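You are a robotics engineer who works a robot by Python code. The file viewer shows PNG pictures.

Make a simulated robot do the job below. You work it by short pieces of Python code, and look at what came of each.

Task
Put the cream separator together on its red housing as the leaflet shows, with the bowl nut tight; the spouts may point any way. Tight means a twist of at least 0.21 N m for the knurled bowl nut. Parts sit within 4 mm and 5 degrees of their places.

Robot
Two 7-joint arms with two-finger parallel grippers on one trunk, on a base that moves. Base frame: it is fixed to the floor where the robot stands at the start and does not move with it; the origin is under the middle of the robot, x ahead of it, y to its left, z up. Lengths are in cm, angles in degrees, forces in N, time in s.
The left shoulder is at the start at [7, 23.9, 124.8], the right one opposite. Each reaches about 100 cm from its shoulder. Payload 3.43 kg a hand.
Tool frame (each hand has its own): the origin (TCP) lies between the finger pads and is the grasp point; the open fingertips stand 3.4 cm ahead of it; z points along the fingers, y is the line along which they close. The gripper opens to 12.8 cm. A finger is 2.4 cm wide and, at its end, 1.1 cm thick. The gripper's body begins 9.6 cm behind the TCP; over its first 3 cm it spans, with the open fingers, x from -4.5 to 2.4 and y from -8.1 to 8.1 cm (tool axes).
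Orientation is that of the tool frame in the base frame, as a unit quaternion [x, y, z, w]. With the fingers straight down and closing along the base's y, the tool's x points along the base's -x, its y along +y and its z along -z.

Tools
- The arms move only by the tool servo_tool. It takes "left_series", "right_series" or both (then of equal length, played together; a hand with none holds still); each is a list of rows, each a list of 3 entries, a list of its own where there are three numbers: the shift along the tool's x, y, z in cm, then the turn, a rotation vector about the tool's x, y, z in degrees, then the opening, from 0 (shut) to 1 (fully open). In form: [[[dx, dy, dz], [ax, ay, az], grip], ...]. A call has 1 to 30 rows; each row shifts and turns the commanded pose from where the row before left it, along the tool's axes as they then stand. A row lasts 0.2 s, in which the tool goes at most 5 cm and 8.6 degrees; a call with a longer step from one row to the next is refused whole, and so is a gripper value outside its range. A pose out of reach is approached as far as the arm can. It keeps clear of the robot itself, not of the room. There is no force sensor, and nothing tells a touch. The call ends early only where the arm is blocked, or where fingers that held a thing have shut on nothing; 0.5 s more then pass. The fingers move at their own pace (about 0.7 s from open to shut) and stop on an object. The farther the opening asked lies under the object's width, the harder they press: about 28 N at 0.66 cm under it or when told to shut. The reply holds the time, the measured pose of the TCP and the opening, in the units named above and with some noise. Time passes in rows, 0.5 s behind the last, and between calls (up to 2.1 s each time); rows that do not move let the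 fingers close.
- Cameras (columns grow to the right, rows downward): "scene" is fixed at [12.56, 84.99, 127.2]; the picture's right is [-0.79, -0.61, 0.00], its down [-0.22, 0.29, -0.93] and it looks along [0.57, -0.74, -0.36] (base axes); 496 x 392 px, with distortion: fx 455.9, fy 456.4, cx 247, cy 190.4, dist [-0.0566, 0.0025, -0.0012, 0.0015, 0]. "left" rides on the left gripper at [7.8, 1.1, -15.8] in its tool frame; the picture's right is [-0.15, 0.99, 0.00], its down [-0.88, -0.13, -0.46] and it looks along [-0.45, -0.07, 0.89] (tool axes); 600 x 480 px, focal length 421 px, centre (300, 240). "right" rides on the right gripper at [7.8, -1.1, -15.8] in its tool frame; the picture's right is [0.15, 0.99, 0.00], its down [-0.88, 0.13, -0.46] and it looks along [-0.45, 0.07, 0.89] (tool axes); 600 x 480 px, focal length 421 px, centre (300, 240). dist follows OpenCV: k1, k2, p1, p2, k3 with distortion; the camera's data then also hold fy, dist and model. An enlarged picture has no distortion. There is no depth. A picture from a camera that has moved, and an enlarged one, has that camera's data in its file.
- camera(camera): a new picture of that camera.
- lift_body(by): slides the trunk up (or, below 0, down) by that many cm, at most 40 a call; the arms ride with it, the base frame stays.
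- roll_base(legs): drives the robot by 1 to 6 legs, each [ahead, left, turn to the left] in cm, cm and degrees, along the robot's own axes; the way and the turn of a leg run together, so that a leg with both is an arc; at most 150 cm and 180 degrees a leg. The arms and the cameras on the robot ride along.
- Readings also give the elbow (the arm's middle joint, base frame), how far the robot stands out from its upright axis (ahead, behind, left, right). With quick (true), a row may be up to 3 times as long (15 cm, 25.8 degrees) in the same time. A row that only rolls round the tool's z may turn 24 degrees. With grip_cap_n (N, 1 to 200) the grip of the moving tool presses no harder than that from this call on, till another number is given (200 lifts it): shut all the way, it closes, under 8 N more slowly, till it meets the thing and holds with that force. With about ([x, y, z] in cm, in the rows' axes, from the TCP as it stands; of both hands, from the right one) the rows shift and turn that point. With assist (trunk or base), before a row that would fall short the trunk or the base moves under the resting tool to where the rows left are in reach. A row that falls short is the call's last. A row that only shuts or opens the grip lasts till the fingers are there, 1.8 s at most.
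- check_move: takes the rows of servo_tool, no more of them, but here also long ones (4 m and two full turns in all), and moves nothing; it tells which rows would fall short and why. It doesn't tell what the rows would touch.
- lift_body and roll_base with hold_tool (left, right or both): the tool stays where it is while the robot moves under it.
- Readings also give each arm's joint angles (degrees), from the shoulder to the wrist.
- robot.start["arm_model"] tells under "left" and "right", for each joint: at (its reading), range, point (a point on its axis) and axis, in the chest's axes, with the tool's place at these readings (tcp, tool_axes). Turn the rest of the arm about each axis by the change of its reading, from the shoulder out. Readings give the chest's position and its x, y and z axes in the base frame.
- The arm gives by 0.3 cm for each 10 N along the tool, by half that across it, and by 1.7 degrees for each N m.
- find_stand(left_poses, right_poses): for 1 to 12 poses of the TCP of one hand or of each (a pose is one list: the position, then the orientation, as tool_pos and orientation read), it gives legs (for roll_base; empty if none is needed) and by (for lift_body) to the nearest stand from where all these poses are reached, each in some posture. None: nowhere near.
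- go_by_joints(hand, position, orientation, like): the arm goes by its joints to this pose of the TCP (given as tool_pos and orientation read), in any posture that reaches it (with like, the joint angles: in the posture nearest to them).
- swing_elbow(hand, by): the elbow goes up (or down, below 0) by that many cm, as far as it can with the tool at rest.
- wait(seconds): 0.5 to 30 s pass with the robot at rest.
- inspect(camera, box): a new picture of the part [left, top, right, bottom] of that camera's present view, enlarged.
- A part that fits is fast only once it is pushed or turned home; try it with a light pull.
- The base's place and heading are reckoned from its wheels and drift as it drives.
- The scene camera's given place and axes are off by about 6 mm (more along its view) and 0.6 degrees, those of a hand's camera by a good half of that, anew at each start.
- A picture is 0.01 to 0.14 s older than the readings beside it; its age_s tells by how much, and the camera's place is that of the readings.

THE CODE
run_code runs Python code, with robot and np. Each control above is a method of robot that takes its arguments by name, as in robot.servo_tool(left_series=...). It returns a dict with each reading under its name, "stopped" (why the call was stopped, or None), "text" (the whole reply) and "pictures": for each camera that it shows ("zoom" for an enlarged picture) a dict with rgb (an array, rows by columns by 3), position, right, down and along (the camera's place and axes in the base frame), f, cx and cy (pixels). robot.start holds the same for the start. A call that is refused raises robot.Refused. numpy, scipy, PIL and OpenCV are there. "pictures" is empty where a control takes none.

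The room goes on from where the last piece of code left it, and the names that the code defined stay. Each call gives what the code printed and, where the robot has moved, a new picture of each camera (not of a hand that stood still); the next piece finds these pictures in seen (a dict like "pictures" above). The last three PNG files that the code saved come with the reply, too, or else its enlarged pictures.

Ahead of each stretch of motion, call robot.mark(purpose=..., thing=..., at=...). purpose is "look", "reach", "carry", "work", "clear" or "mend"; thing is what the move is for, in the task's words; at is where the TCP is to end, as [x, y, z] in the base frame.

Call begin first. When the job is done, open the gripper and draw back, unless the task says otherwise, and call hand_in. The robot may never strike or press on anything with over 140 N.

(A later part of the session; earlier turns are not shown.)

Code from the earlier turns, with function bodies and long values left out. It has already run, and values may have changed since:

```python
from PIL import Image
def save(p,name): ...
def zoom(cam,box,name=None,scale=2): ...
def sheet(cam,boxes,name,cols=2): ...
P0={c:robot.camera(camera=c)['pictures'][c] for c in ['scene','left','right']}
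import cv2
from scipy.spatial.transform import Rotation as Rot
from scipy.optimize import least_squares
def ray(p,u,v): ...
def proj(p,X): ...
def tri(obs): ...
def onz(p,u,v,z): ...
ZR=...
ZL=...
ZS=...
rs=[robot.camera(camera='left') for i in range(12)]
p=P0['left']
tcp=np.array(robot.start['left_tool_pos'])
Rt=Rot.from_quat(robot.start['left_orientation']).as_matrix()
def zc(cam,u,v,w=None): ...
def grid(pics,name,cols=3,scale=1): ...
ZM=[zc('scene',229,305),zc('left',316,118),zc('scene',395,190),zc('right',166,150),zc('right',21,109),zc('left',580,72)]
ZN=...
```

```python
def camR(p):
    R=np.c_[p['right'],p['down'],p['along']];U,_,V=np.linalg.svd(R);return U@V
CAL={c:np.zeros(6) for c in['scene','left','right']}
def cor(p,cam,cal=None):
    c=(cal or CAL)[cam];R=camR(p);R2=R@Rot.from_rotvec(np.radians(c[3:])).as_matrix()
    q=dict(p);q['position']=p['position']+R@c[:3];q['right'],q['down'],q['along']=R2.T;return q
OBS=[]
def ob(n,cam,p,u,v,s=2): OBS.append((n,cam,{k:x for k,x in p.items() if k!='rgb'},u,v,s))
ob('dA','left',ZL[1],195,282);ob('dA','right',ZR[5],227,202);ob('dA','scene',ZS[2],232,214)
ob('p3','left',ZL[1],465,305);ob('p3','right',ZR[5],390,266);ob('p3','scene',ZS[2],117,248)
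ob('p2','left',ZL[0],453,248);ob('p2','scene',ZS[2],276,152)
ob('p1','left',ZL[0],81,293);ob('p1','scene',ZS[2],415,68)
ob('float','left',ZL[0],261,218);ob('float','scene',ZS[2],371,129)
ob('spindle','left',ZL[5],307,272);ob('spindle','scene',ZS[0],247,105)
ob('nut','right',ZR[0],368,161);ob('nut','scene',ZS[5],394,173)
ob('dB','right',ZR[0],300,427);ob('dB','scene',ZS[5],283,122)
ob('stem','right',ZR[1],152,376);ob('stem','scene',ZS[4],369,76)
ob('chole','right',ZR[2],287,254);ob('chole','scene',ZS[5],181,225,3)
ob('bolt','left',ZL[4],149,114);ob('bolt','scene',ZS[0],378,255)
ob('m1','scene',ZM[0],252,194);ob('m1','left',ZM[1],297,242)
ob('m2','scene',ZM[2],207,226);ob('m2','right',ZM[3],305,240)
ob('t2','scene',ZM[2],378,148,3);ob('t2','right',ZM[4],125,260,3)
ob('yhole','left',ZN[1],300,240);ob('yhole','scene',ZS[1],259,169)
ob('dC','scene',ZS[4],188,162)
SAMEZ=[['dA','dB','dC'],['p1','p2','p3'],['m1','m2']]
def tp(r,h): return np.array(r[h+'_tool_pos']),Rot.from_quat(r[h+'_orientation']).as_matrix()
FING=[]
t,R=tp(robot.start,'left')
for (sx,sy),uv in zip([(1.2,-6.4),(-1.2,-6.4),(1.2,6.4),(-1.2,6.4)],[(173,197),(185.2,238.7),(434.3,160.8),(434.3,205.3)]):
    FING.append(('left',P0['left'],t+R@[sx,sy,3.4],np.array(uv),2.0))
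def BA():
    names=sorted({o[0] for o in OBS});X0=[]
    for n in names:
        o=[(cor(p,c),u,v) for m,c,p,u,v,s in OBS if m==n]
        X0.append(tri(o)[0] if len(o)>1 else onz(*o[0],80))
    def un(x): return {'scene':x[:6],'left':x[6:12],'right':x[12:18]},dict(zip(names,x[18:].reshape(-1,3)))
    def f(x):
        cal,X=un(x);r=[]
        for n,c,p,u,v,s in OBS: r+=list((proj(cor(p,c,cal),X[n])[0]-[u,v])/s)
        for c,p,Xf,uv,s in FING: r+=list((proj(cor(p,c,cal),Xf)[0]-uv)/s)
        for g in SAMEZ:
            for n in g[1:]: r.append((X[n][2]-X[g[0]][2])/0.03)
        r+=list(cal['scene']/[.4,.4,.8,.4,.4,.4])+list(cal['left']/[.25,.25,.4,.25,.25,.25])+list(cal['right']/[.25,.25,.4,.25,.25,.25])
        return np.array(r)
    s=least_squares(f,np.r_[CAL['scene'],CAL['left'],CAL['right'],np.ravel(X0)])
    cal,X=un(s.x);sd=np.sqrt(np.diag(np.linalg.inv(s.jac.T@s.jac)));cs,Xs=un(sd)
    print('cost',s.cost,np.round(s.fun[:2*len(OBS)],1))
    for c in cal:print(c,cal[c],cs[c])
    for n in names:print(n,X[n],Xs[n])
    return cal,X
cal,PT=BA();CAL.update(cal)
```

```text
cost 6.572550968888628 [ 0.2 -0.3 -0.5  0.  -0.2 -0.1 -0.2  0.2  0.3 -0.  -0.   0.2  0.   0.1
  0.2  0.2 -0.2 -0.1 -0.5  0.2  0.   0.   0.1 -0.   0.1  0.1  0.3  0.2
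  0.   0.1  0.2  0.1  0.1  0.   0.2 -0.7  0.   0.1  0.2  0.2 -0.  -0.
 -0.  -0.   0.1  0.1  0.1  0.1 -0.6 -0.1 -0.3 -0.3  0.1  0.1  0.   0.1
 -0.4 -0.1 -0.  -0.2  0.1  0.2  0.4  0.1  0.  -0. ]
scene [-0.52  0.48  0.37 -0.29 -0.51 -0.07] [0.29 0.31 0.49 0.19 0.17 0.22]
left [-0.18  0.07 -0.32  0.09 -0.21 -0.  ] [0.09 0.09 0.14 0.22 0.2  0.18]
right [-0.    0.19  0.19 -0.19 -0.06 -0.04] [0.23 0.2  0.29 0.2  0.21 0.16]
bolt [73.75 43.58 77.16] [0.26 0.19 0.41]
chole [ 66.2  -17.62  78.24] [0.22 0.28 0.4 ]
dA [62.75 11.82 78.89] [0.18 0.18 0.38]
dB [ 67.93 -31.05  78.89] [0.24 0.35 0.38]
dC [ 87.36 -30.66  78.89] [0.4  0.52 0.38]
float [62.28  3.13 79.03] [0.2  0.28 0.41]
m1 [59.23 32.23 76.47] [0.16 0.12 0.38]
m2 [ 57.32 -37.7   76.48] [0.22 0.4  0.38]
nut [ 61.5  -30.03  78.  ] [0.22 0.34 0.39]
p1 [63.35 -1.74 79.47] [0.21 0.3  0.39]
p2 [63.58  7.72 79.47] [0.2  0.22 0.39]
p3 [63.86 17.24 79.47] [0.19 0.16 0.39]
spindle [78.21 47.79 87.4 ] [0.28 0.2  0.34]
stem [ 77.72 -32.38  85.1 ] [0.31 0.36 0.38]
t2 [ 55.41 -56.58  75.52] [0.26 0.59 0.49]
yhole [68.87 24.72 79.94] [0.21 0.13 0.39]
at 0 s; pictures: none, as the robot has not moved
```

```python
def circ(x,y,z,r,n=120):
    a=np.linspace(0,2*np.pi,n,endpoint=False);return np.c_[x+r*np.cos(a),y+r*np.sin(a),np.full(n,z)]
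def fitpts(obs,init,free):
    # obs: list of (corrected pic, pts)
    init=np.array(init,float)
    def f(v):
        c=init.copy();c[free]=v;r=[]
        for p,pts in obs:
            for u,w in pts:
                X=onz(p,u,w,c[2]);d=np.hypot(*(X[:2]-c[:2]))-c[3]
                g=np.hypot(np.hypot(*(onz(p,u+1,w,c[2])[:2]-c[:2]))-c[3]-d,np.hypot(*(onz(p,u,w+1,c[2])[:2]-c[:2]))-c[3]-d)
                r.append(d/g)
        return r
    s=least_squares(f,init[free]);c=init.copy();c[free]=s.x;return c,np.round(np.sqrt(np.mean(s.fun**2)),1)
S=[cor(p,'scene') for p in ZS];L=[cor(p,'left') for p in ZL];Rr=[cor(p,'right') for p in ZR]
def zr(name,p,pts,ax,z,r,free=[2,3]): print(name,*fitpts([(p,pts)],[ax[0],ax[1],z,r],free))
zr('housing rim',S[0],[(135,105),(285,39),(351,72),(210,140),(180,62),(300,121)],PT['spindle'],90,5.5)
zr('housing rim L',L[4],[(197,370),(230,290),(300,238),(225,450)],PT['spindle'],90,5.5)
zr('spindle collar',L[5],[(228,237),(285,187),(332,225),(255,272)],PT['spindle'],86,1)
zr('yellow rim',S[1],[(107,165),(409,152),(260,90),(260,237)],PT['yhole'],80,5.4)
zr('yellow hole',S[1],[(202,170),(316,168),(259,141),(259,197)],PT['yhole'],80,2)
zr('yellow low',S[1],[(111,248),(408,228),(262,312)],PT['yhole'],77,5.4)
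zr('disc base',S[2],[(152,266),(311,262),(232,304)],PT['dA'],77,2.7)
zr('disc base L',L[1],[(87,235),(366,258),(210,114),(250,382)],PT['dA'],77,2.7)
zr('disc collar top',L[1],[(135,275),(262,285),(200,341)],PT['dA'],79,1.2)
zr('disc collar low',S[2],[(197,228),(268,227),(232,243)],PT['dA'],78,1.2)
zr('disc hole',L[1],[(157,280),(234,284),(192,245),(199,318)],PT['dA'],79,.7)
zr('float body',S[2],[(302,160),(442,163),(371,197)],PT['float'],78,2.7)
zr('float knob low',S[2],[(356,152),(387,152),(371,159)],PT['float'],78,.6)
zr('float knob top',L[0],[(235,217),(286,220),(260,195),(262,243)],PT['float'],79,.6)
zr('bowl rim',S[4],[(285,192),(442,194),(362,223),(340,168)],PT['stem'],79,3.6)
zr('bowl rim R',Rr[1],[(61,215),(355,240),(200,108),(225,354)],PT['stem'],79,3.6)
zr('hub top',S[4],[(340,176),(389,177),(364,184)],PT['stem'],80,1.2)
zr('nut top',Rr[0],[(302,160),(435,162),(367,99),(371,225)],PT['nut'],78,1.4)
zr('nut hole',Rr[0],[(335,160),(401,163),(367,131),(370,193)],PT['nut'],78,.7)
zr('chamber rim',S[5],[(59,175),(311,185),(185,135),(180,228)],PT['chole'],80,5.4)
zr('chamber rim R',Rr[2],[(82,280),(496,285),(288,466),(288,101)],PT['chole'],80,5.4)
zr('chamber ring in',Rr[2],[(184,257),(392,257),(288,168),(288,358)],PT['chole'],79,3)
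print('blue',fitpts([(S[4],[(50,220),(280,222),(165,181),(165,259)]),(Rr[3],[(31,240),(347,240),(188,124)])],[80,-20,80,5.4],[0,1,2,3]))
print('blue hole',fitpts([(S[4],[(105,211),(226,211),(165,192),(165,231)]),(Rr[3],[(106,260),(271,262),(186,195)])],[80,-20,80,3],[0,1,2,3]))
th=onz(cor(ZN[0],'right'),297,243,76.9);print('tank hole',th)
zr('tank rim',S[3],[(43,128),(427,108),(235,51),(245,192)],th,84,9)
print('hood shoulder',fitpts([(S[6],[(167,205),(412,192),(290,251)]),(L[3],[(135,285),(434,285),(278,167)])],[83,24,79,3.6],[0,1,2,3]))
```

```text
housing rim [78.21 47.79 88.57  5.64] 0.9
housing rim L [78.21 47.79 88.23  5.41] 0.8
spindle collar [78.21 47.79 86.1   0.89] 0.3
yellow rim [68.87 24.72 80.36  5.61] 1.0
yellow hole [68.87 24.72 79.97  2.12] 0.5
yellow low [68.87 24.72 77.3   5.61] 1.6
disc base [62.75 11.82 76.87  2.91] 0.9
disc base L [62.75 11.82 76.87  2.89] 1.1
disc collar top [62.75 11.82 78.75  1.29] 1.4
disc collar low [62.75 11.82 78.43  1.31] 0.6
disc hole [62.75 11.82 78.9   0.77] 0.2
float body [62.28  3.13 77.56  2.7 ] 2.1
float knob low [62.28  3.13 78.1   0.62] 0.9
float knob top [62.28  3.13 79.08  0.62] 0.4
bowl rim [ 77.72 -32.38  78.71   4.07] 1.3
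bowl rim R [ 77.72 -32.38  78.84   4.02] 1.6
hub top [ 77.72 -32.38  79.76   1.28] 0.5
nut top [ 61.5  -30.03  78.06   1.49] 0.9
nut hole [ 61.5  -30.03  78.05   0.74] 0.3
chamber rim [ 66.2  -17.62  80.46   5.63] 0.3
chamber rim R [ 66.2  -17.62  80.53   5.6 ] 0.8
chamber ring in [ 66.2  -17.62  78.93   2.93] 1.1
blue (array([ 81.54, -19.6 ,  80.28,   5.61]), np.float64(0.7))
blue hole (array([ 81.53, -19.62,  80.67,   2.91]), np.float64(1.0))
tank hole [78.2   6.81 76.9 ]
tank rim [78.2   6.81 86.13  9.78] 16.9
hood shoulder (array([-6734.29,  2123.17,    78.97,  7136.62]), np.float64(46.4))
at 0 s; pictures: none, as the robot has not moved
```

```python
zt=zoom('left',[0,180,240,372]);ZTL=cor(zt,'left')
print('tank',fitpts([(S[3],[(43,128),(427,108),(235,51),(200,188)]),(cor(ZN[0],'right'),[(335,117),(200,160),(80,255),(5,385)]),(ZTL,[(440,205),(501,330),(485,410),(116,280)])],[78,3,84,9],[0,1,2,3]))
for z in [76.9,77.5,78,78.5,79]: print(onz(cor(ZN[0],'right'),297,243,z))
for z in [81,82,83,84]: print('hood hole',onz(S[6],282,100,z),proj(L[3],onz(S[6],282,100,z)))
for z in [76.5]: print('hood low',fitpts([(S[6],[(174,280),(415,262),(295,321),(220,310),(370,305)])],[83,24,z,4],[0,1,3]))
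def over(p,cs,col=(0,255,0)):
    im=p['rgb'].copy()
    for c in cs:
        for u,v in proj(p,circ(*c,n=72)):
            if abs(u)<5000 and abs(v)<5000: cv2.circle(im,(int(round(u*16)),int(round(v*16))),14,col,-1,cv2.LINE_AA,4)
    return im
grid([S[3],ZTL,S[0]],'a.png')
sc=cor(zoom('scene',[0,90,220,264]),'scene');save(sc,'b.png')
```

```text
tank (array([76.94,  6.11, 85.65,  9.48]), np.float64(4.2))
[78.2   6.81 76.9 ]
[77.78  6.49 77.5 ]
[77.43  6.22 78.  ]
[77.08  5.95 78.5 ]
[76.73  5.68 79.  ]
hood hole [89.4 20.5 81. ] [[227.39 415.15]]
hood hole [87.73 21.92 82.  ] [[270.27 382.88]]
hood hole [86.05 23.34 83.  ] [[315.79 348.63]]
hood hole [84.38 24.75 84.  ] [[364.17 312.23]]
hood low (array([-4600.41,  4534.48,    76.5 ,  6504.89]), np.float64(20.7))
at 0 s; pictures: a.png, b.png
```

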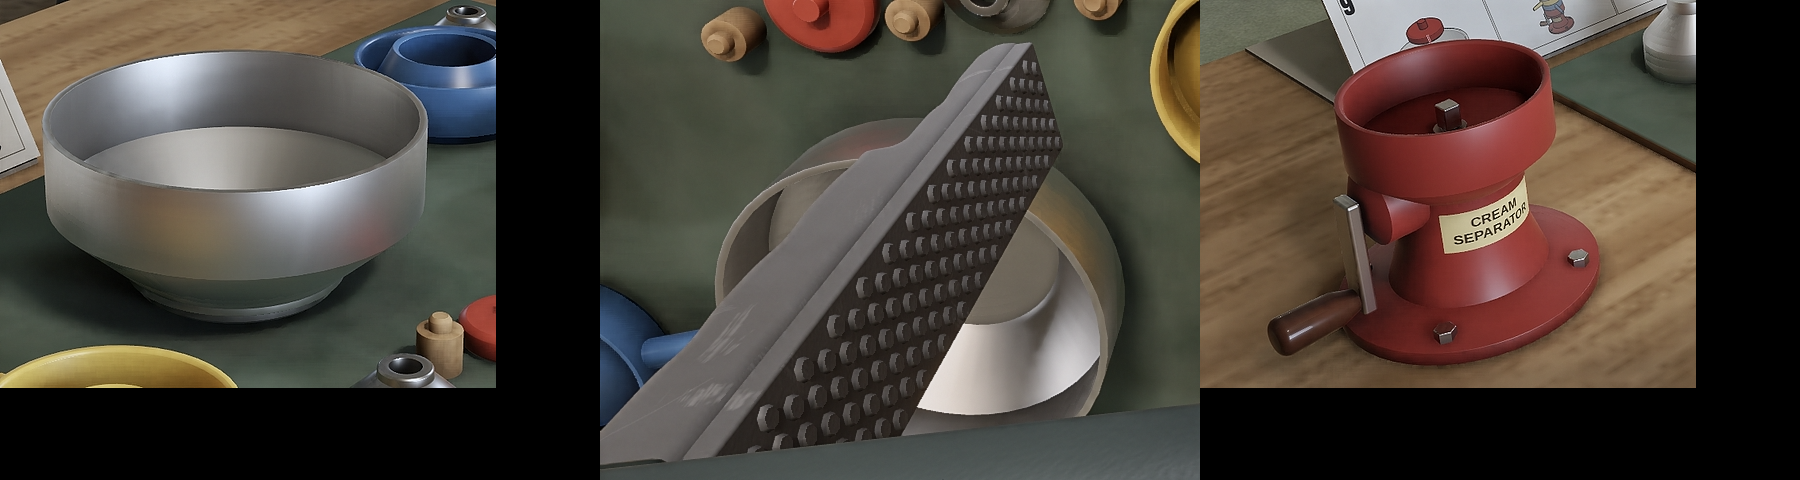

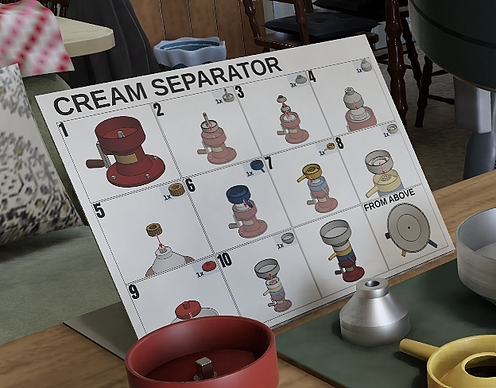

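```python
def RY(psi): return Rot.from_euler('z',psi,degrees=True).as_matrix()@np.diag([-1.,1,-1])
def pose(p,psi): return list(map(float,p))+list(map(float,Rot.from_matrix(RY(psi)).as_quat()))
print('leaflet foot',onz(sc,455,253,75.7),onz(sc,280,322,75.7))
for z in[95,98,101,104]:print(onz(sc,365,35,z),onz(sc,35,97,z))
print('floor',onz(cor(P0['right'],'right'),430,5,0),onz(cor(P0['scene'],'scene'),405,256,0),onz(cor(P0['scene'],'scene'),490,255,0),onz(cor(P0['scene'],'scene'),490,390,0))
ps=[pose([87.4,-30.7,82],90),pose([61.5,-30,80.5],90),pose([77.7,-32.4,85],75),pose([87.7,21.9,84.5],90),pose([78.2,47.8,93],150),pose([78.2,47.8,110],150),pose([62.3,3.1,81.5],90),pose([70,43,115],120)]
print(robot.find_stand(left_poses=ps)['text'])
AM=robot.start['arm_model']
def FK(h,q,full=False):
    m=AM[h];T=np.eye(4);pts=[]
    for i in range(7):
        a=np.array(m['axis'][i]);a=a/np.linalg.norm(a);p=np.array(m['point'][i])
        pts.append(T[:3,:3]@p+T[:3,3])
        R=Rot.from_rotvec(a*np.radians(q[i]-m['at'][i])).as_matrix();M=np.eye(4);M[:3,:3]=R;M[:3,3]=p-R@p;T=T@M
    out=T[:3,:3]@np.array(m['tcp'])+T[:3,3],T[:3,:3]@np.array(m['tool_axes']).T
    return out+(pts,) if full else out
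def IK(h,p,R,q0,chest):
    rg=np.array(AM[h]['range']);q0=np.clip(q0,rg[:,0]+.1,rg[:,1]-.1)
    def f(q):
        P,Q=FK(h,q);return np.r_[P+chest-p,Rot.from_matrix(Q@R.T).as_rotvec()*30,(q-q0)[:6]*0.003]
    s=least_squares(f,q0,bounds=(rg[:,0],rg[:,1]));return s.x,np.linalg.norm(s.fun[:6])
chest=np.array([18,-20,124.7]);q=np.array(AM['left']['at'])
for p in ps:
    q0=q.copy();q0[6]=0
    qq,e=IK('left',np.array(p[:3]),Rot.from_quat(p[3:]).as_matrix(),q0,chest);print(p[:3],qq.round(0),round(e,2),FK('left',qq,True)[2][3]+chest)
```

```text
leaflet foot [96.9  -0.07 75.7 ] [98.75 26.19 75.7 ]
[140.89 -25.66  95.  ] [142.73  28.53  95.  ]
[128.76 -15.14  98.  ] [130.43  33.9   98.  ]
[116.63  -4.63 101.  ] [118.13  39.28 101.  ]
[104.51   5.89 104.  ] [105.83  44.65 104.  ]
floor [30.44 11.67  0.  ] [  82.21 -143.07    0.  ] [  45.47 -173.32    0.  ] [ 23.04 -67.5    0.  ]
legs: [[22.5, -15.0, 0.0], [0.0, 0.0, -15.0]]
by: 0.0
[87.4, -30.7, 82.0] [  71.  -11.  -84.   39. -110.   82.  -40.] 0.01 [ 63.84  -7.17 111.53]
[61.5, -30.0, 80.5] [  61.    4.  -91.  101. -119.   93.    6.] 0.0 [ 62.16   3.81 104.1 ]
[77.7, -32.4, 85.0] [  69.   -3.  -84.   71. -111.   89.  -33.] 0.0 [ 64.6   -1.27 110.26]
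[87.7, 21.9, 84.5] [  67.   43.  -73.   66. -105.   84.  -69.] 0.0 [ 55.47  31.09 112.63]
[78.2, 47.8, 93.0] [ 70.  64. -70.  59. -98.  87. -36.] 0.0 [ 45.11  41.09 118.57]
[78.2, 47.8, 110.0] [  87.   64.  -68.   59. -101.  106.  -36.] 0.0 [ 46.22  40.98 124.99]
[62.3, 3.1, 81.5] [  55.   49.  -81.  124. -118.   88.  -17.] 0.0 [ 49.75  34.37 108.03]
[70.0, 43.0, 115.0] [ 87.  74. -64.  84. -93. 113. -51.] 0.0 [ 38.86  44.39 125.49]
at 0 s; pictures: scene
```

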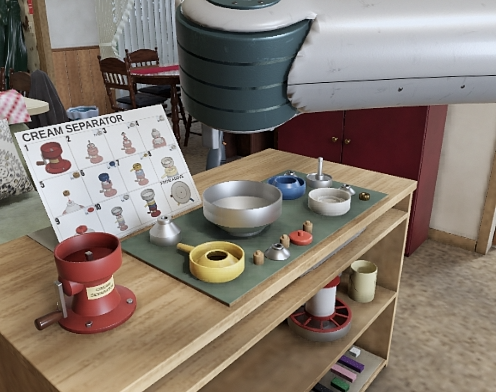

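```python
robot.mark(purpose='reach',thing='bowl base',at=[77.7,-32.4,85.0])
r=robot.roll_base(legs=[[18,-20,0]]);print(r['text']);LAST=r
for c,p in r['pictures'].items(): print(c,p['position'],np.round(p['along'],4).tolist())
```

```text
t: 2.6
left_tool_pos: [75.24, 10.9, 111.73]
left_orientation: [0.001, 1.0, 0.0, -0.001]
left_width: 12.8
left_joint angles: [84.6, 50.9, -65.2, 107.4, -87.1, 110.6, -123.7]
left_elbow: [54.5, 35.3, 123.85]
right_tool_pos: [65.64, -41.46, 115.68]
right_orientation: [0.002, 1.0, 0.001, -0.001]
right_width: 12.81
right_joint angles: [86.4, 42.7, -58.9, 123.4, -75.7, 115.2, -96.8]
right_elbow: [58.29, -71.27, 124.39]
trunk travel left (down, up): [-72.8, 21.2]
robot x, y, heading: [18.1, -20.02, -0.2]
stands out: [62.5, 29.9, 63.7, 59.1]
chest position: [18.78, -19.77, 124.76]
chest axes: [[1.0, -0.0038, -0.0037], [0.0038, 1.0, -0.0005], [0.0037, 0.0005, 1.0]]
at 3 s; pictures: scene, right, left
```

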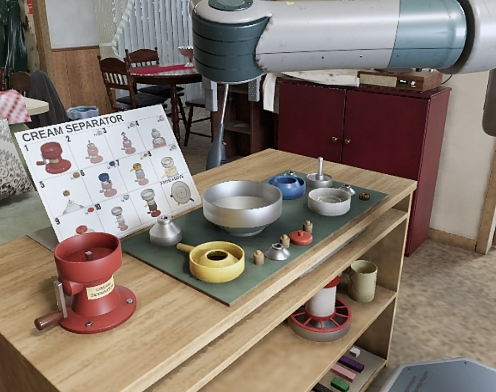

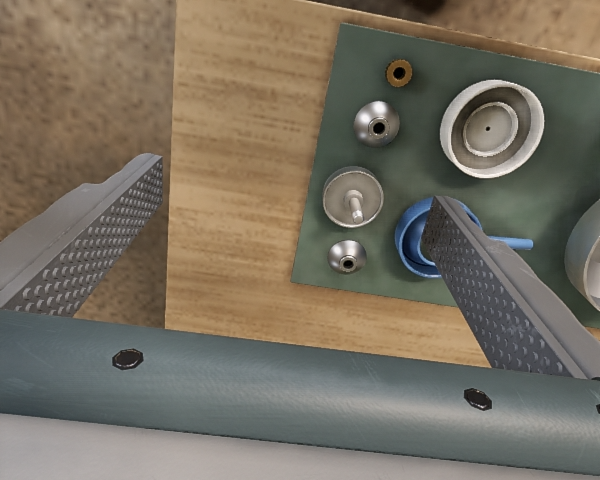

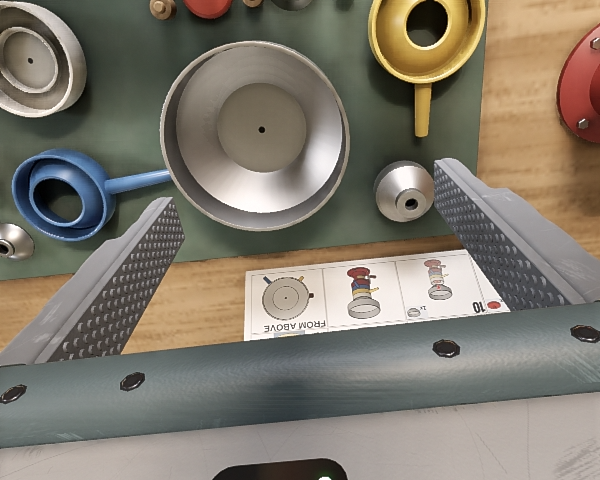

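```python
def zat(cam,X,w=None):
    p=cor(robot.camera(camera=cam)['pictures'][cam],cam);u,v=proj(p,X)[0];return zc(cam,u,v,w)
Z1=[zc('right',399,72),zc('right',378,126),zc('right',354,200),zc('right',330,262),zc('right',488,129),zc('left',30,61),zc('left',262,130),zc('left',408,198),zc('left',427,25)]
grid(Z1,'a.png')
Z1b=[zc('left',10,240),zc('left',160,10),zc('left',580,85,120),zc('left',256,135,250),zc('left',65,195,130),zc('left',350,295,120)]
grid(Z1b,'b.png')
for c in['left','right']:
    p=seen[c];t,R=tp(LAST,c);print(p['position'],R.T@(p['position']-t),np.round(p['along'],4).tolist(),np.round(p['right'],4).tolist())
print(Z1[0]['position'],Z1[5]['position'])
```

```text
[ 67.53  12.05 127.44] [  7.74   1.13 -15.69] [0.4493, -0.0678, -0.8908] [0.1487, 0.9889, -0.0003]
[ 57.88 -42.61 131.33] [  7.79  -1.15 -15.64] [0.4502, 0.0622, -0.8908] [-0.1424, 0.9899, -0.0028]
[ 57.88 -42.61 131.33] [ 67.53  12.05 127.44]
at 3 s; pictures: a.png, b.png
```

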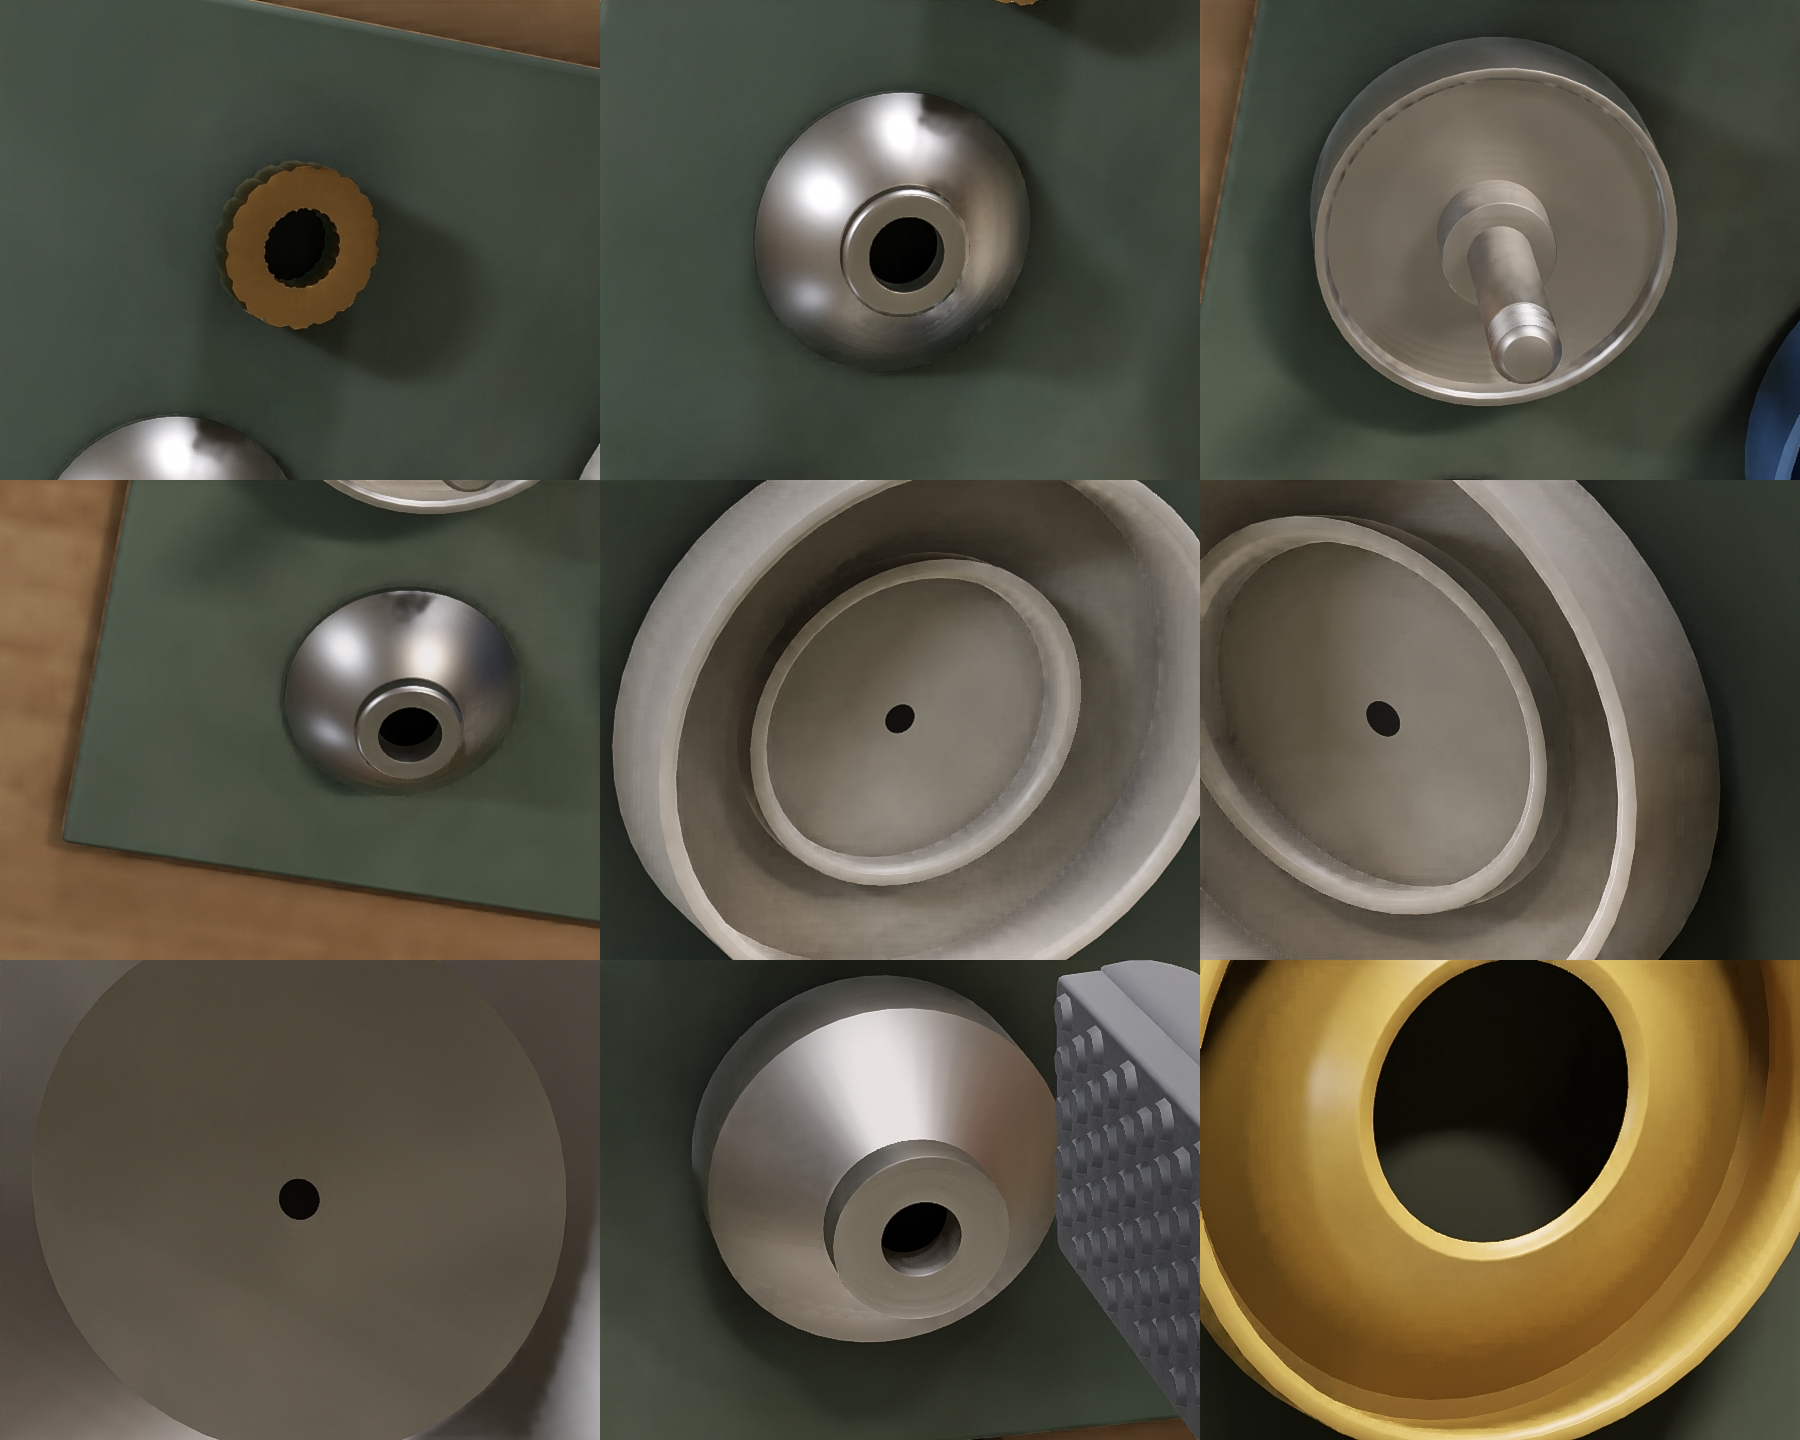

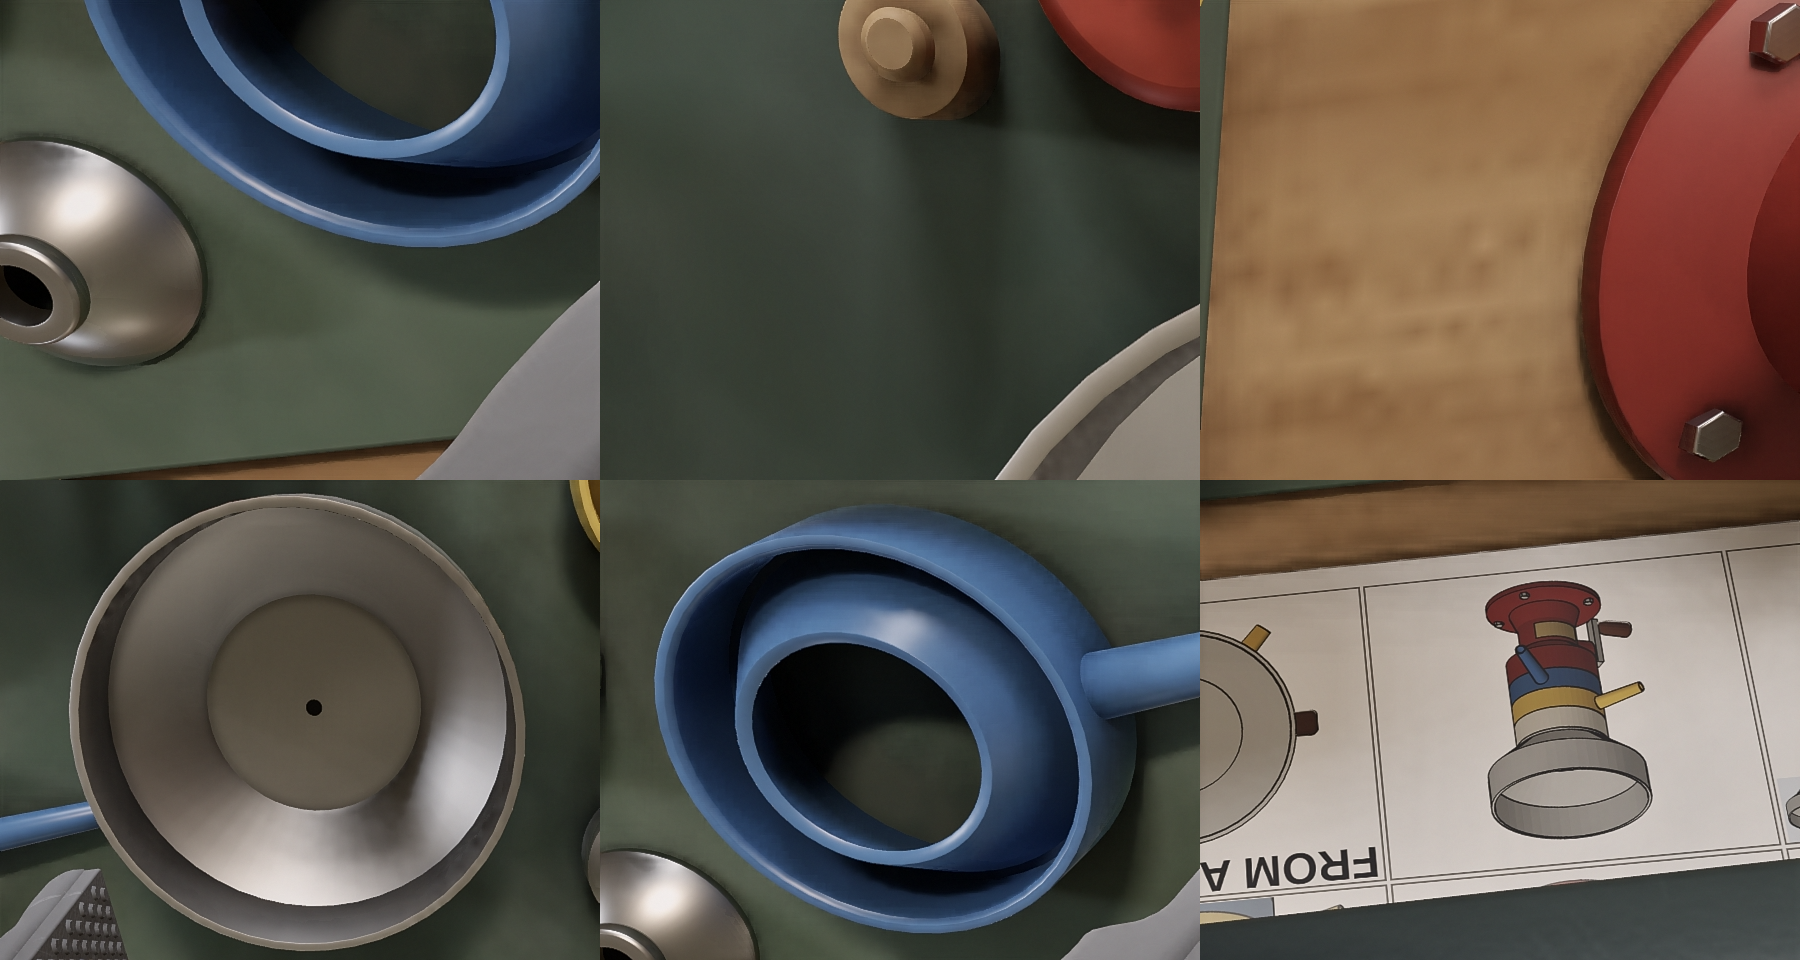

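```python
N0=len(OBS)
ob('tank','right',ZN[0],297,243);ob('hood','scene',ZS[6],282,100);N0=len(OBS)
ob('nut','right',Z1[0],302,248);ob('dB','right',Z1[1],307,255);ob('stem','right',Z1[2],326,357);ob('dC','right',Z1[3],410,254)
ob('chole','right',Z1[4],300,238);ob('chole','left',Z1[5],183,239);ob('tank','left',Z1[6],299,239);ob('hood','left',Z1[7],322,279);ob('yhole','left',Z1[8],301,139,3)
ob('dC','left',Z1b[0],16,295,4);ob('p1','left',Z1b[1],290,42);ob('bolt','left',Z1b[2],587,32,3)
def key(c,p): return (c,)+tuple(p['position'])
OLD={key('left',P0['left']),key('right',P0['right'])}
from scipy.sparse import lil_matrix
STOP={}
def BA(verbose=True):
    names=sorted({o[0] for o in OBS});X0=[]
    for n in names:
        o=[(cor(p,c),u,v) for m,c,p,u,v,s in OBS if m==n]
        X0.append(PT[n] if n in PT else tri(o)[0] if len(o)>1 else onz(*o[0],80))
    keys=sorted({key(c,p) for m,c,p,*_ in OBS if c!='scene'});K=len(keys)
    ci=np.array([['scene','left','right'].index(o[1]) for o in OBS]);ki=np.array([keys.index(key(o[1],o[2])) if o[1]!='scene' else K for o in OBS]);ni=np.array([names.index(o[0]) for o in OBS])
    old=np.array([o[1]=='scene' or key(o[1],o[2]) in OLD for o in OBS])&(ci>0)
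    Rm=np.array([camR(o[2]) for o in OBS]);Pm=np.array([o[2]['position'] for o in OBS]);F=np.array([o[2]['f'] for o in OBS]);UV=np.array([[o[3]-o[2]['cx'],o[4]-o[2]['cy']] for o in OBS]);Sg=np.array([o[5] for o in OBS])
    def un(x): return x[:18].reshape(3,6),x[18:21],x[21:21+6*K].reshape(K,6),x[21+6*K:].reshape(-1,3)
    def f(x):
        C,B,St,X=un(x);Y=X[ni].copy()
        Y[old]=Rot.from_euler('z',B[2],degrees=True).apply(Y[old])+[B[0],B[1],0]
        Y=np.einsum('nji,nj->ni',Rm,Y-Pm);D=C[ci]+np.vstack([St,np.zeros(6)])[ki]
        Y=Rot.from_rotvec(np.radians(D[:,3:])).inv().apply(Y-D[:,:3])
        r=[((Y[:,:2]/Y[:,2:]*F[:,None]-UV)/Sg[:,None]).ravel()]
        cal=dict(zip(['scene','left','right'],C))
        for c,p,Xf,uv,s in FING: r.append((proj(cor(p,c,cal),Xf)[0]-uv)/s)
        for g in SAMEZ:
            r.append([(X[names.index(n)][2]-X[names.index(g[0])][2])/0.02 for n in g[1:]])
        r+=[C[0]/[.5,.5,.8,.4,.5,.4],C[1]/[.25,.25,.4,.25,.25,.25],C[2]/[.25,.25,.4,.25,.25,.25],B/[.3,.3,.3],(St/[.1,.1,.1,.12,.12,.12]).ravel(),(X-X0).ravel()/30]
        return np.concatenate(r)
    s=least_squares(f,np.r_[CAL['scene'],CAL['left'],CAL['right'],np.zeros(3+6*K),np.ravel(X0)])
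    C,B,St,X=un(s.x);Cs,Bs,Ss,Xs=un(np.sqrt(np.diag(np.linalg.inv(s.jac.T@s.jac))))
    res=np.abs(s.fun[:2*len(OBS)].reshape(-1,2)).max(1)
    print('cost',round(s.cost,1),'n',len(OBS),'worst',[(OBS[i][0],OBS[i][1],round(float(res[i]),1)) for i in np.argsort(-res)[:3]],'base',B)
    CAL.update(dict(zip(['scene','left','right'],C)));PT.update(dict(zip(names,X)));STOP.update(dict(zip(keys,St)))
    if verbose:
        for i,c in enumerate(CAL):print(c,C[i],Cs[i])
        for i,n in enumerate(names):print(n,X[i],Xs[i])
        print(St)
BA()
```

```text
cost 7.6 n 47 worst [('dA', 'right', 0.7), ('dC', 'left', 0.5), ('chole', 'right', 0.5)] base [-0.05  0.19  0.06]
scene [-0.44  0.68  0.44 -0.2  -0.49  0.04] [0.31 0.3  0.48 0.14 0.16 0.18]
left [-0.14  0.04 -0.33 -0.   -0.3  -0.12] [0.08 0.09 0.14 0.2  0.17 0.15]
right [-0.06  0.1   0.26 -0.16 -0.21 -0.04] [0.22 0.2  0.22 0.19 0.18 0.16]
bolt [73.92 43.33 76.98] [0.2  0.25 0.31]
chole [ 66.34 -18.13  77.98] [0.19 0.19 0.3 ]
dA [62.94 11.35 78.57] [0.17 0.14 0.3 ]
dB [ 68.12 -31.66  78.57] [0.2  0.23 0.3 ]
dC [ 87.76 -31.65  78.57] [0.25 0.25 0.3 ]
float [62.48  2.56 78.69] [0.18 0.18 0.32]
hood [87.75 21.73 81.93] [0.22 0.16 0.3 ]
m1 [59.38 31.91 76.19] [0.18 0.18 0.3 ]
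m2 [ 57.42 -38.31  76.19] [0.21 0.27 0.3 ]
nut [ 61.63 -30.59  77.74] [0.19 0.23 0.3 ]
p1 [63.56 -2.36 79.14] [0.17 0.15 0.29]
p2 [63.79  7.2  79.14] [0.17 0.15 0.29]
p3 [64.07 16.81 79.14] [0.17 0.14 0.29]
spindle [78.4  47.56 87.24] [0.23 0.26 0.28]
stem [ 77.89 -32.99  84.88] [0.22 0.23 0.28]
t2 [ 55.48 -57.32  75.2 ] [0.25 0.43 0.41]
tank [77.45  5.53 78.03] [0.19 0.14 0.33]
yhole [69.08 24.36 79.68] [0.17 0.16 0.29]
[[-0.   -0.01 -0.03  0.02 -0.   -0.01]
 [-0.01 -0.   -0.02 -0.   -0.06 -0.01]
 [-0.03  0.03  0.   -0.04 -0.06  0.  ]
 [ 0.02 -0.01  0.01  0.01  0.01 -0.01]]
at 3 s; pictures: none, as the robot has not moved
```

```python
CMD={'left':np.array([75.15,10.95,111.6,0.0,12.8]),'right':np.array([65.65,-41.4,115.64,0.0,12.8])}
TILT={'left':np.eye(3),'right':np.eye(3)}
def plan(h,wps,v=4.2,w=7.5,rad=4.0,N=None,acc=2.0):
    # wps rows: x,y,z,yaw,width[,speed]; rounded corners, eased ends
    P=[CMD[h]]+[np.array(p[:5],float) for p in wps];V=[p[5] if len(p)>5 else v for p in wps]
    pts=[P[0]];vs=[]
    def line(b,sp):
        a=pts[-1]
        for t in np.linspace(0,1,101)[1:]: pts.append(a+(b-a)*t);vs.append(sp)
    for i in range(1,len(P)):
        if i==len(P)-1: line(P[i],V[i-1]);break
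        l1=np.linalg.norm((P[i]-P[i-1])[:3])+1e-6;l2=np.linalg.norm((P[i+1]-P[i])[:3])+1e-6
        rr=rad[i-1] if hasattr(rad,'__len__') else rad
        a=P[i]+(P[i-1]-P[i])*min(rr/l1,.5);b=P[i]+(P[i+1]-P[i])*min(rr/l2,.5)
        line(a,V[i-1])
        for t in np.linspace(0,1,61)[1:]: pts.append((1-t)**2*a+2*t*(1-t)*P[i]+t*t*b);vs.append(V[i-1]*(1-t)+V[i]*t)
    pts=np.array(pts);d=np.diff(pts,axis=0)
    c=np.maximum(np.linalg.norm(d[:,:3],axis=1)/np.array(vs),np.abs(d[:,3])/w)+1e-9
    s=np.r_[0,np.cumsum(c)];n=N or max(int(np.ceil(s[-1]+acc)),2)
    a=min(acc,n/2);t=np.arange(n+1.)
    u=np.where(t<a,t*t/(2*a),np.where(t>n-a,n-a-(n-t)**2/(2*a),t-a/2))/(n-a)
    return np.c_[[np.interp(u*s[-1],s,pts[:,k]) for k in range(5)]].T
def rows(Q):
    out=[]
    for a,b in zip(Q[:-1],Q[1:]):
        out.append([[round(float(x),4) for x in RY(a[3]).T@(b[:3]-a[:3])],[0.,0.,round(float(a[3]-b[3]),4)],float(np.clip(b[4]/12.8,0,1))])
    return out
LOG=[]
def yawtilt(r,h='left'):
    t,R=tp(r,h);e=Rot.from_matrix(R@RY(CMD[h][3]).T).as_rotvec(degrees=True);return t,e
def report(r,h='left'):
    global LAST
    LAST=r;t,e=yawtilt(r,h);LOG.append((h,CMD[h].copy(),t,e,r))
    print(h,'t',r['t'],'stopped:',r['stopped'],'cmd',CMD[h],'err',t-CMD[h][:3],'rot',e,'w',r[h+'_width'],'q',r[h+'_joint angles'],'elbow',r[h+'_elbow'],'chest z',r['chest position'][2])
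def run(Q,h='left',**kw):
    R=rows(Q)
    for i in range(0,len(R),30):
        r=robot.servo_tool(**{h+'_series':R[i:i+30]},**kw)
        if r['stopped']: print(r['text']);break
    CMD[h]=Q[-1].copy();report(r,h);return r
def go(wps,h='left',cap=None,check=True,**kw):
    Q=plan(h,wps,**kw)
    if check and len(Q)<=31:
        c=robot.check_move(**{h+'_series':rows(Q)})
        if c['text']!=OKTXT and c['text'].translate(str.maketrans('','','0123456789'))!=OKTXT: print('CHECK',c['text']);return None
    return run(Q,h,**({'grip_cap_n':cap} if cap else {}))
QL=plan('left',[[77.9,-33,102,90,5.0],[77.9,-33,92.5,90,4.0]],rad=8)
QR=plan('right',[[58,-62,113,0,12.8]]);QR=np.vstack([QR]+[QR[-1:]]*(len(QL)-len(QR)))
print(len(QL),len(QR));c=robot.check_move(left_series=rows(QL),right_series=rows(QR));print(c)
print(robot.check_move(left_series=rows(QL[:4])))
```

```text
17 17
{'stopped': None, 'text': 'every row is in reach', 'every row is in reach': '', 'pictures': {}}
{'stopped': None, 'text': 'every row is in reach', 'every row is in reach': '', 'pictures': {}}
at 3 s; pictures: scene
```

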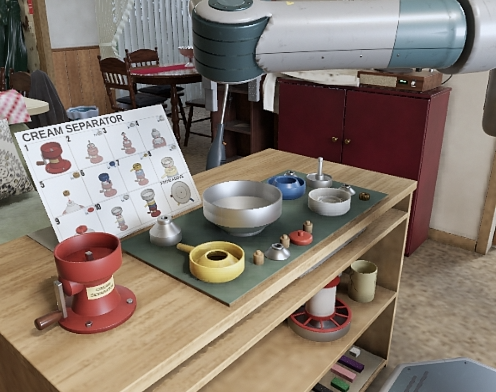

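```python
OKTXT='every row is in reach'
robot.mark(purpose='reach',thing='bowl base',at=[77.9,-33.0,84.5])
r=robot.servo_tool(left_series=rows(QL),right_series=rows(QR));CMD['left']=QL[-1].copy();CMD['right']=QR[-1].copy()
report(r,'right');report(r)
Z2=[zat('scene',[77.9,-33,86]),zat('left',PT['stem']),zat('left',PT['dB']),zat('left',PT['dC']),zc('left',300,200,150),zat('scene',[77.9,-33,100],160)]
grid(Z2,'a.png')
```

```text
right t 7.1 stopped: None cmd [ 58.  -62.  113.    0.   12.8] err [0.07 0.06 0.1 ] rot [ 0.11  0.11 -0.23] w 12.81 q [95.3, 79.4, -72.7, 130.3, -74.4, 106.4, -126.7] elbow [36.01, -85.62, 126.78] chest z 124.63
left t 7.1 stopped: None cmd [ 77.9 -33.   92.5  90.    4. ] err [-0.24 -0.27  0.26] rot [ 0.16  0.16 -0.16] w 4.14 q [81.7, -1.8, -90.5, 76.5, -98.1, 87.7, -11.5] elbow [67.38, -0.85, 118.58] chest z 124.63
at 7 s; pictures: scene, right, left, a.png
```

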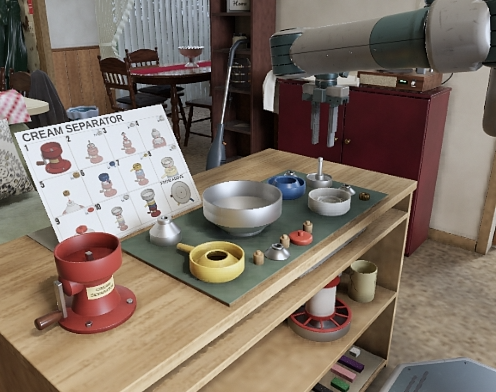

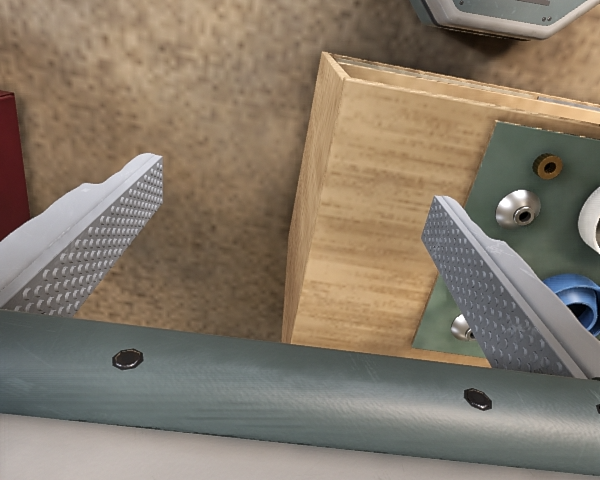

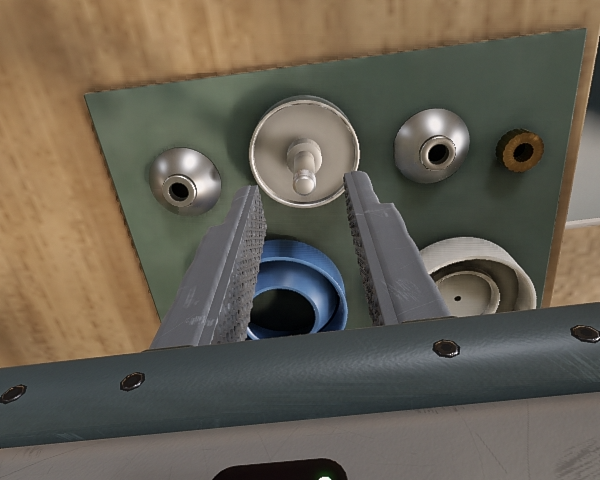

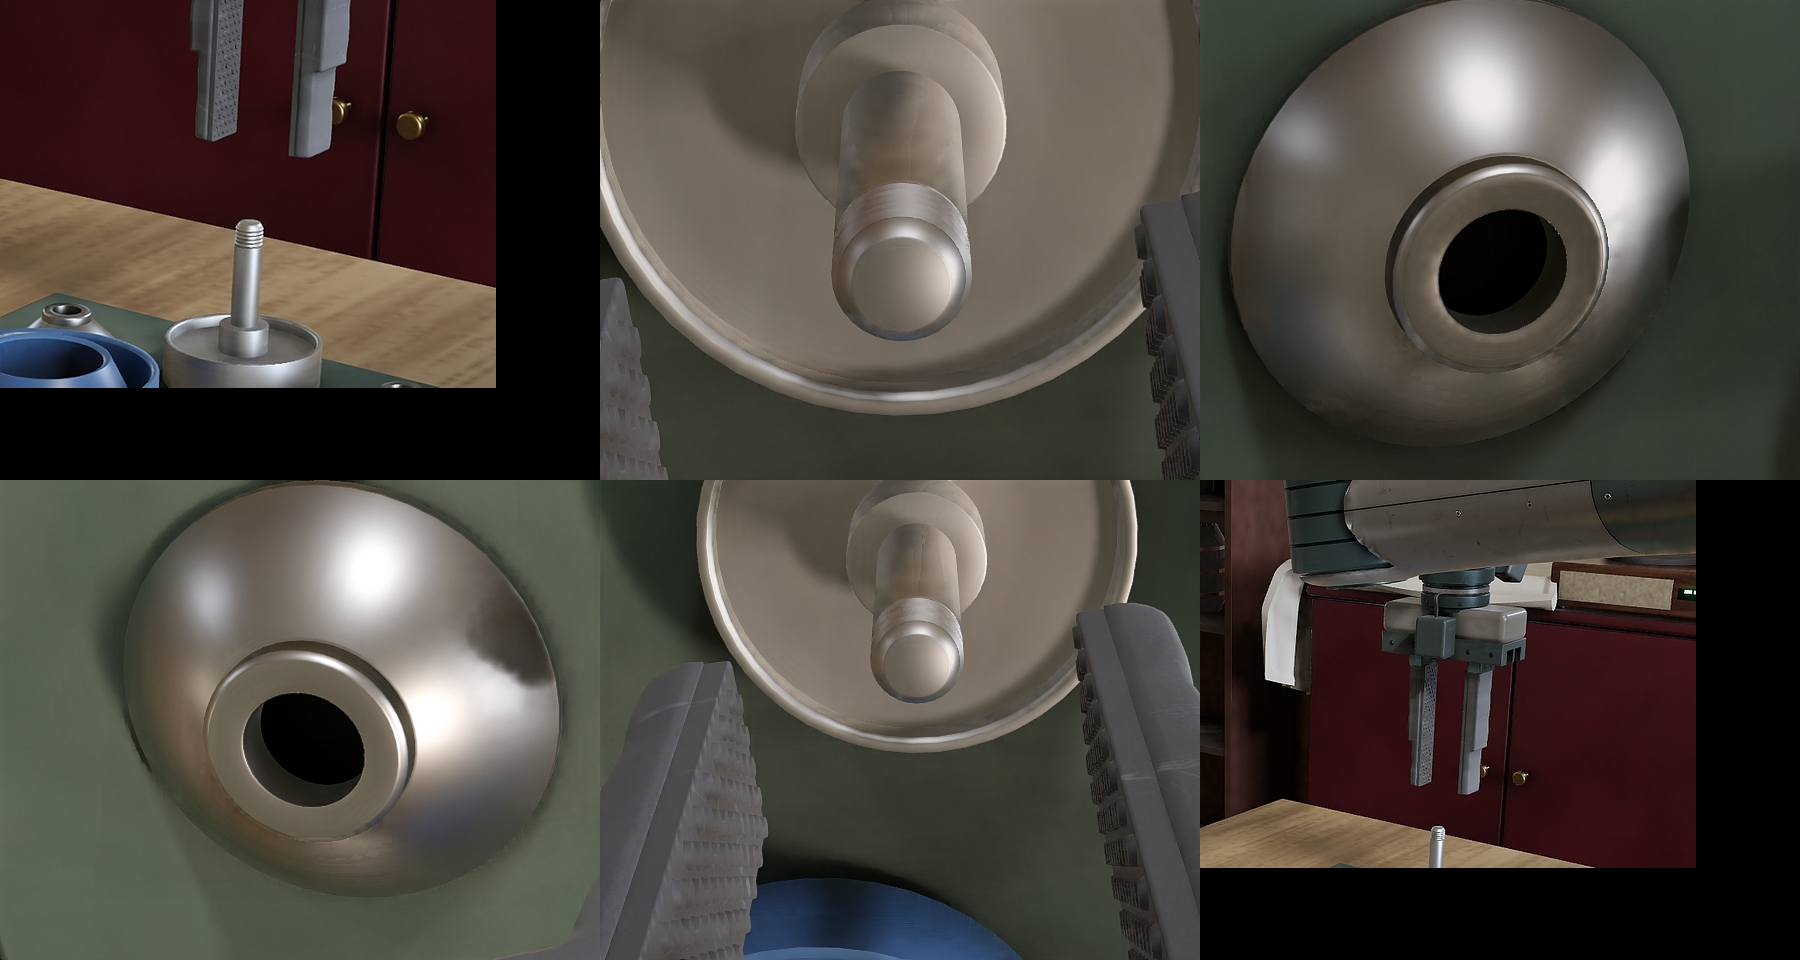

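```python
MNT=[]
for rr in [robot.start]+[l[4] for l in LOG[:0]]: pass
def addm(r,p):
    t,R=tp(r,'left');MNT.append((R.T@(p['position']-t),R.T@camR(p)));print(MNT[-1][0],Rot.from_matrix(MNT[0][1].T@MNT[-1][1]).as_rotvec(degrees=True))
addm(robot.start,P0['left']);addm({'left_tool_pos':[75.24,10.9,111.73],'left_orientation':[0.001,1,0,-0.001]},Z1[5]);addm(LAST,Z2[1])
Z2b=[zat('left',PT['nut']),zat('left',PT['chole']),zat('left',PT['m2']),zat('right',PT['nut']),zat('right',PT['dB']),zc('left',300,240,200)]
grid(Z2b,'a.png')
```

```text
[  7.71   1.24 -15.83] [0. 0. 0.]
[  7.74   1.13 -15.69] [ 0.15  0.09 -0.05]
[  7.78   1.   -15.98] [ 0.25  0.03 -0.03]
at 7 s; pictures: a.png
```

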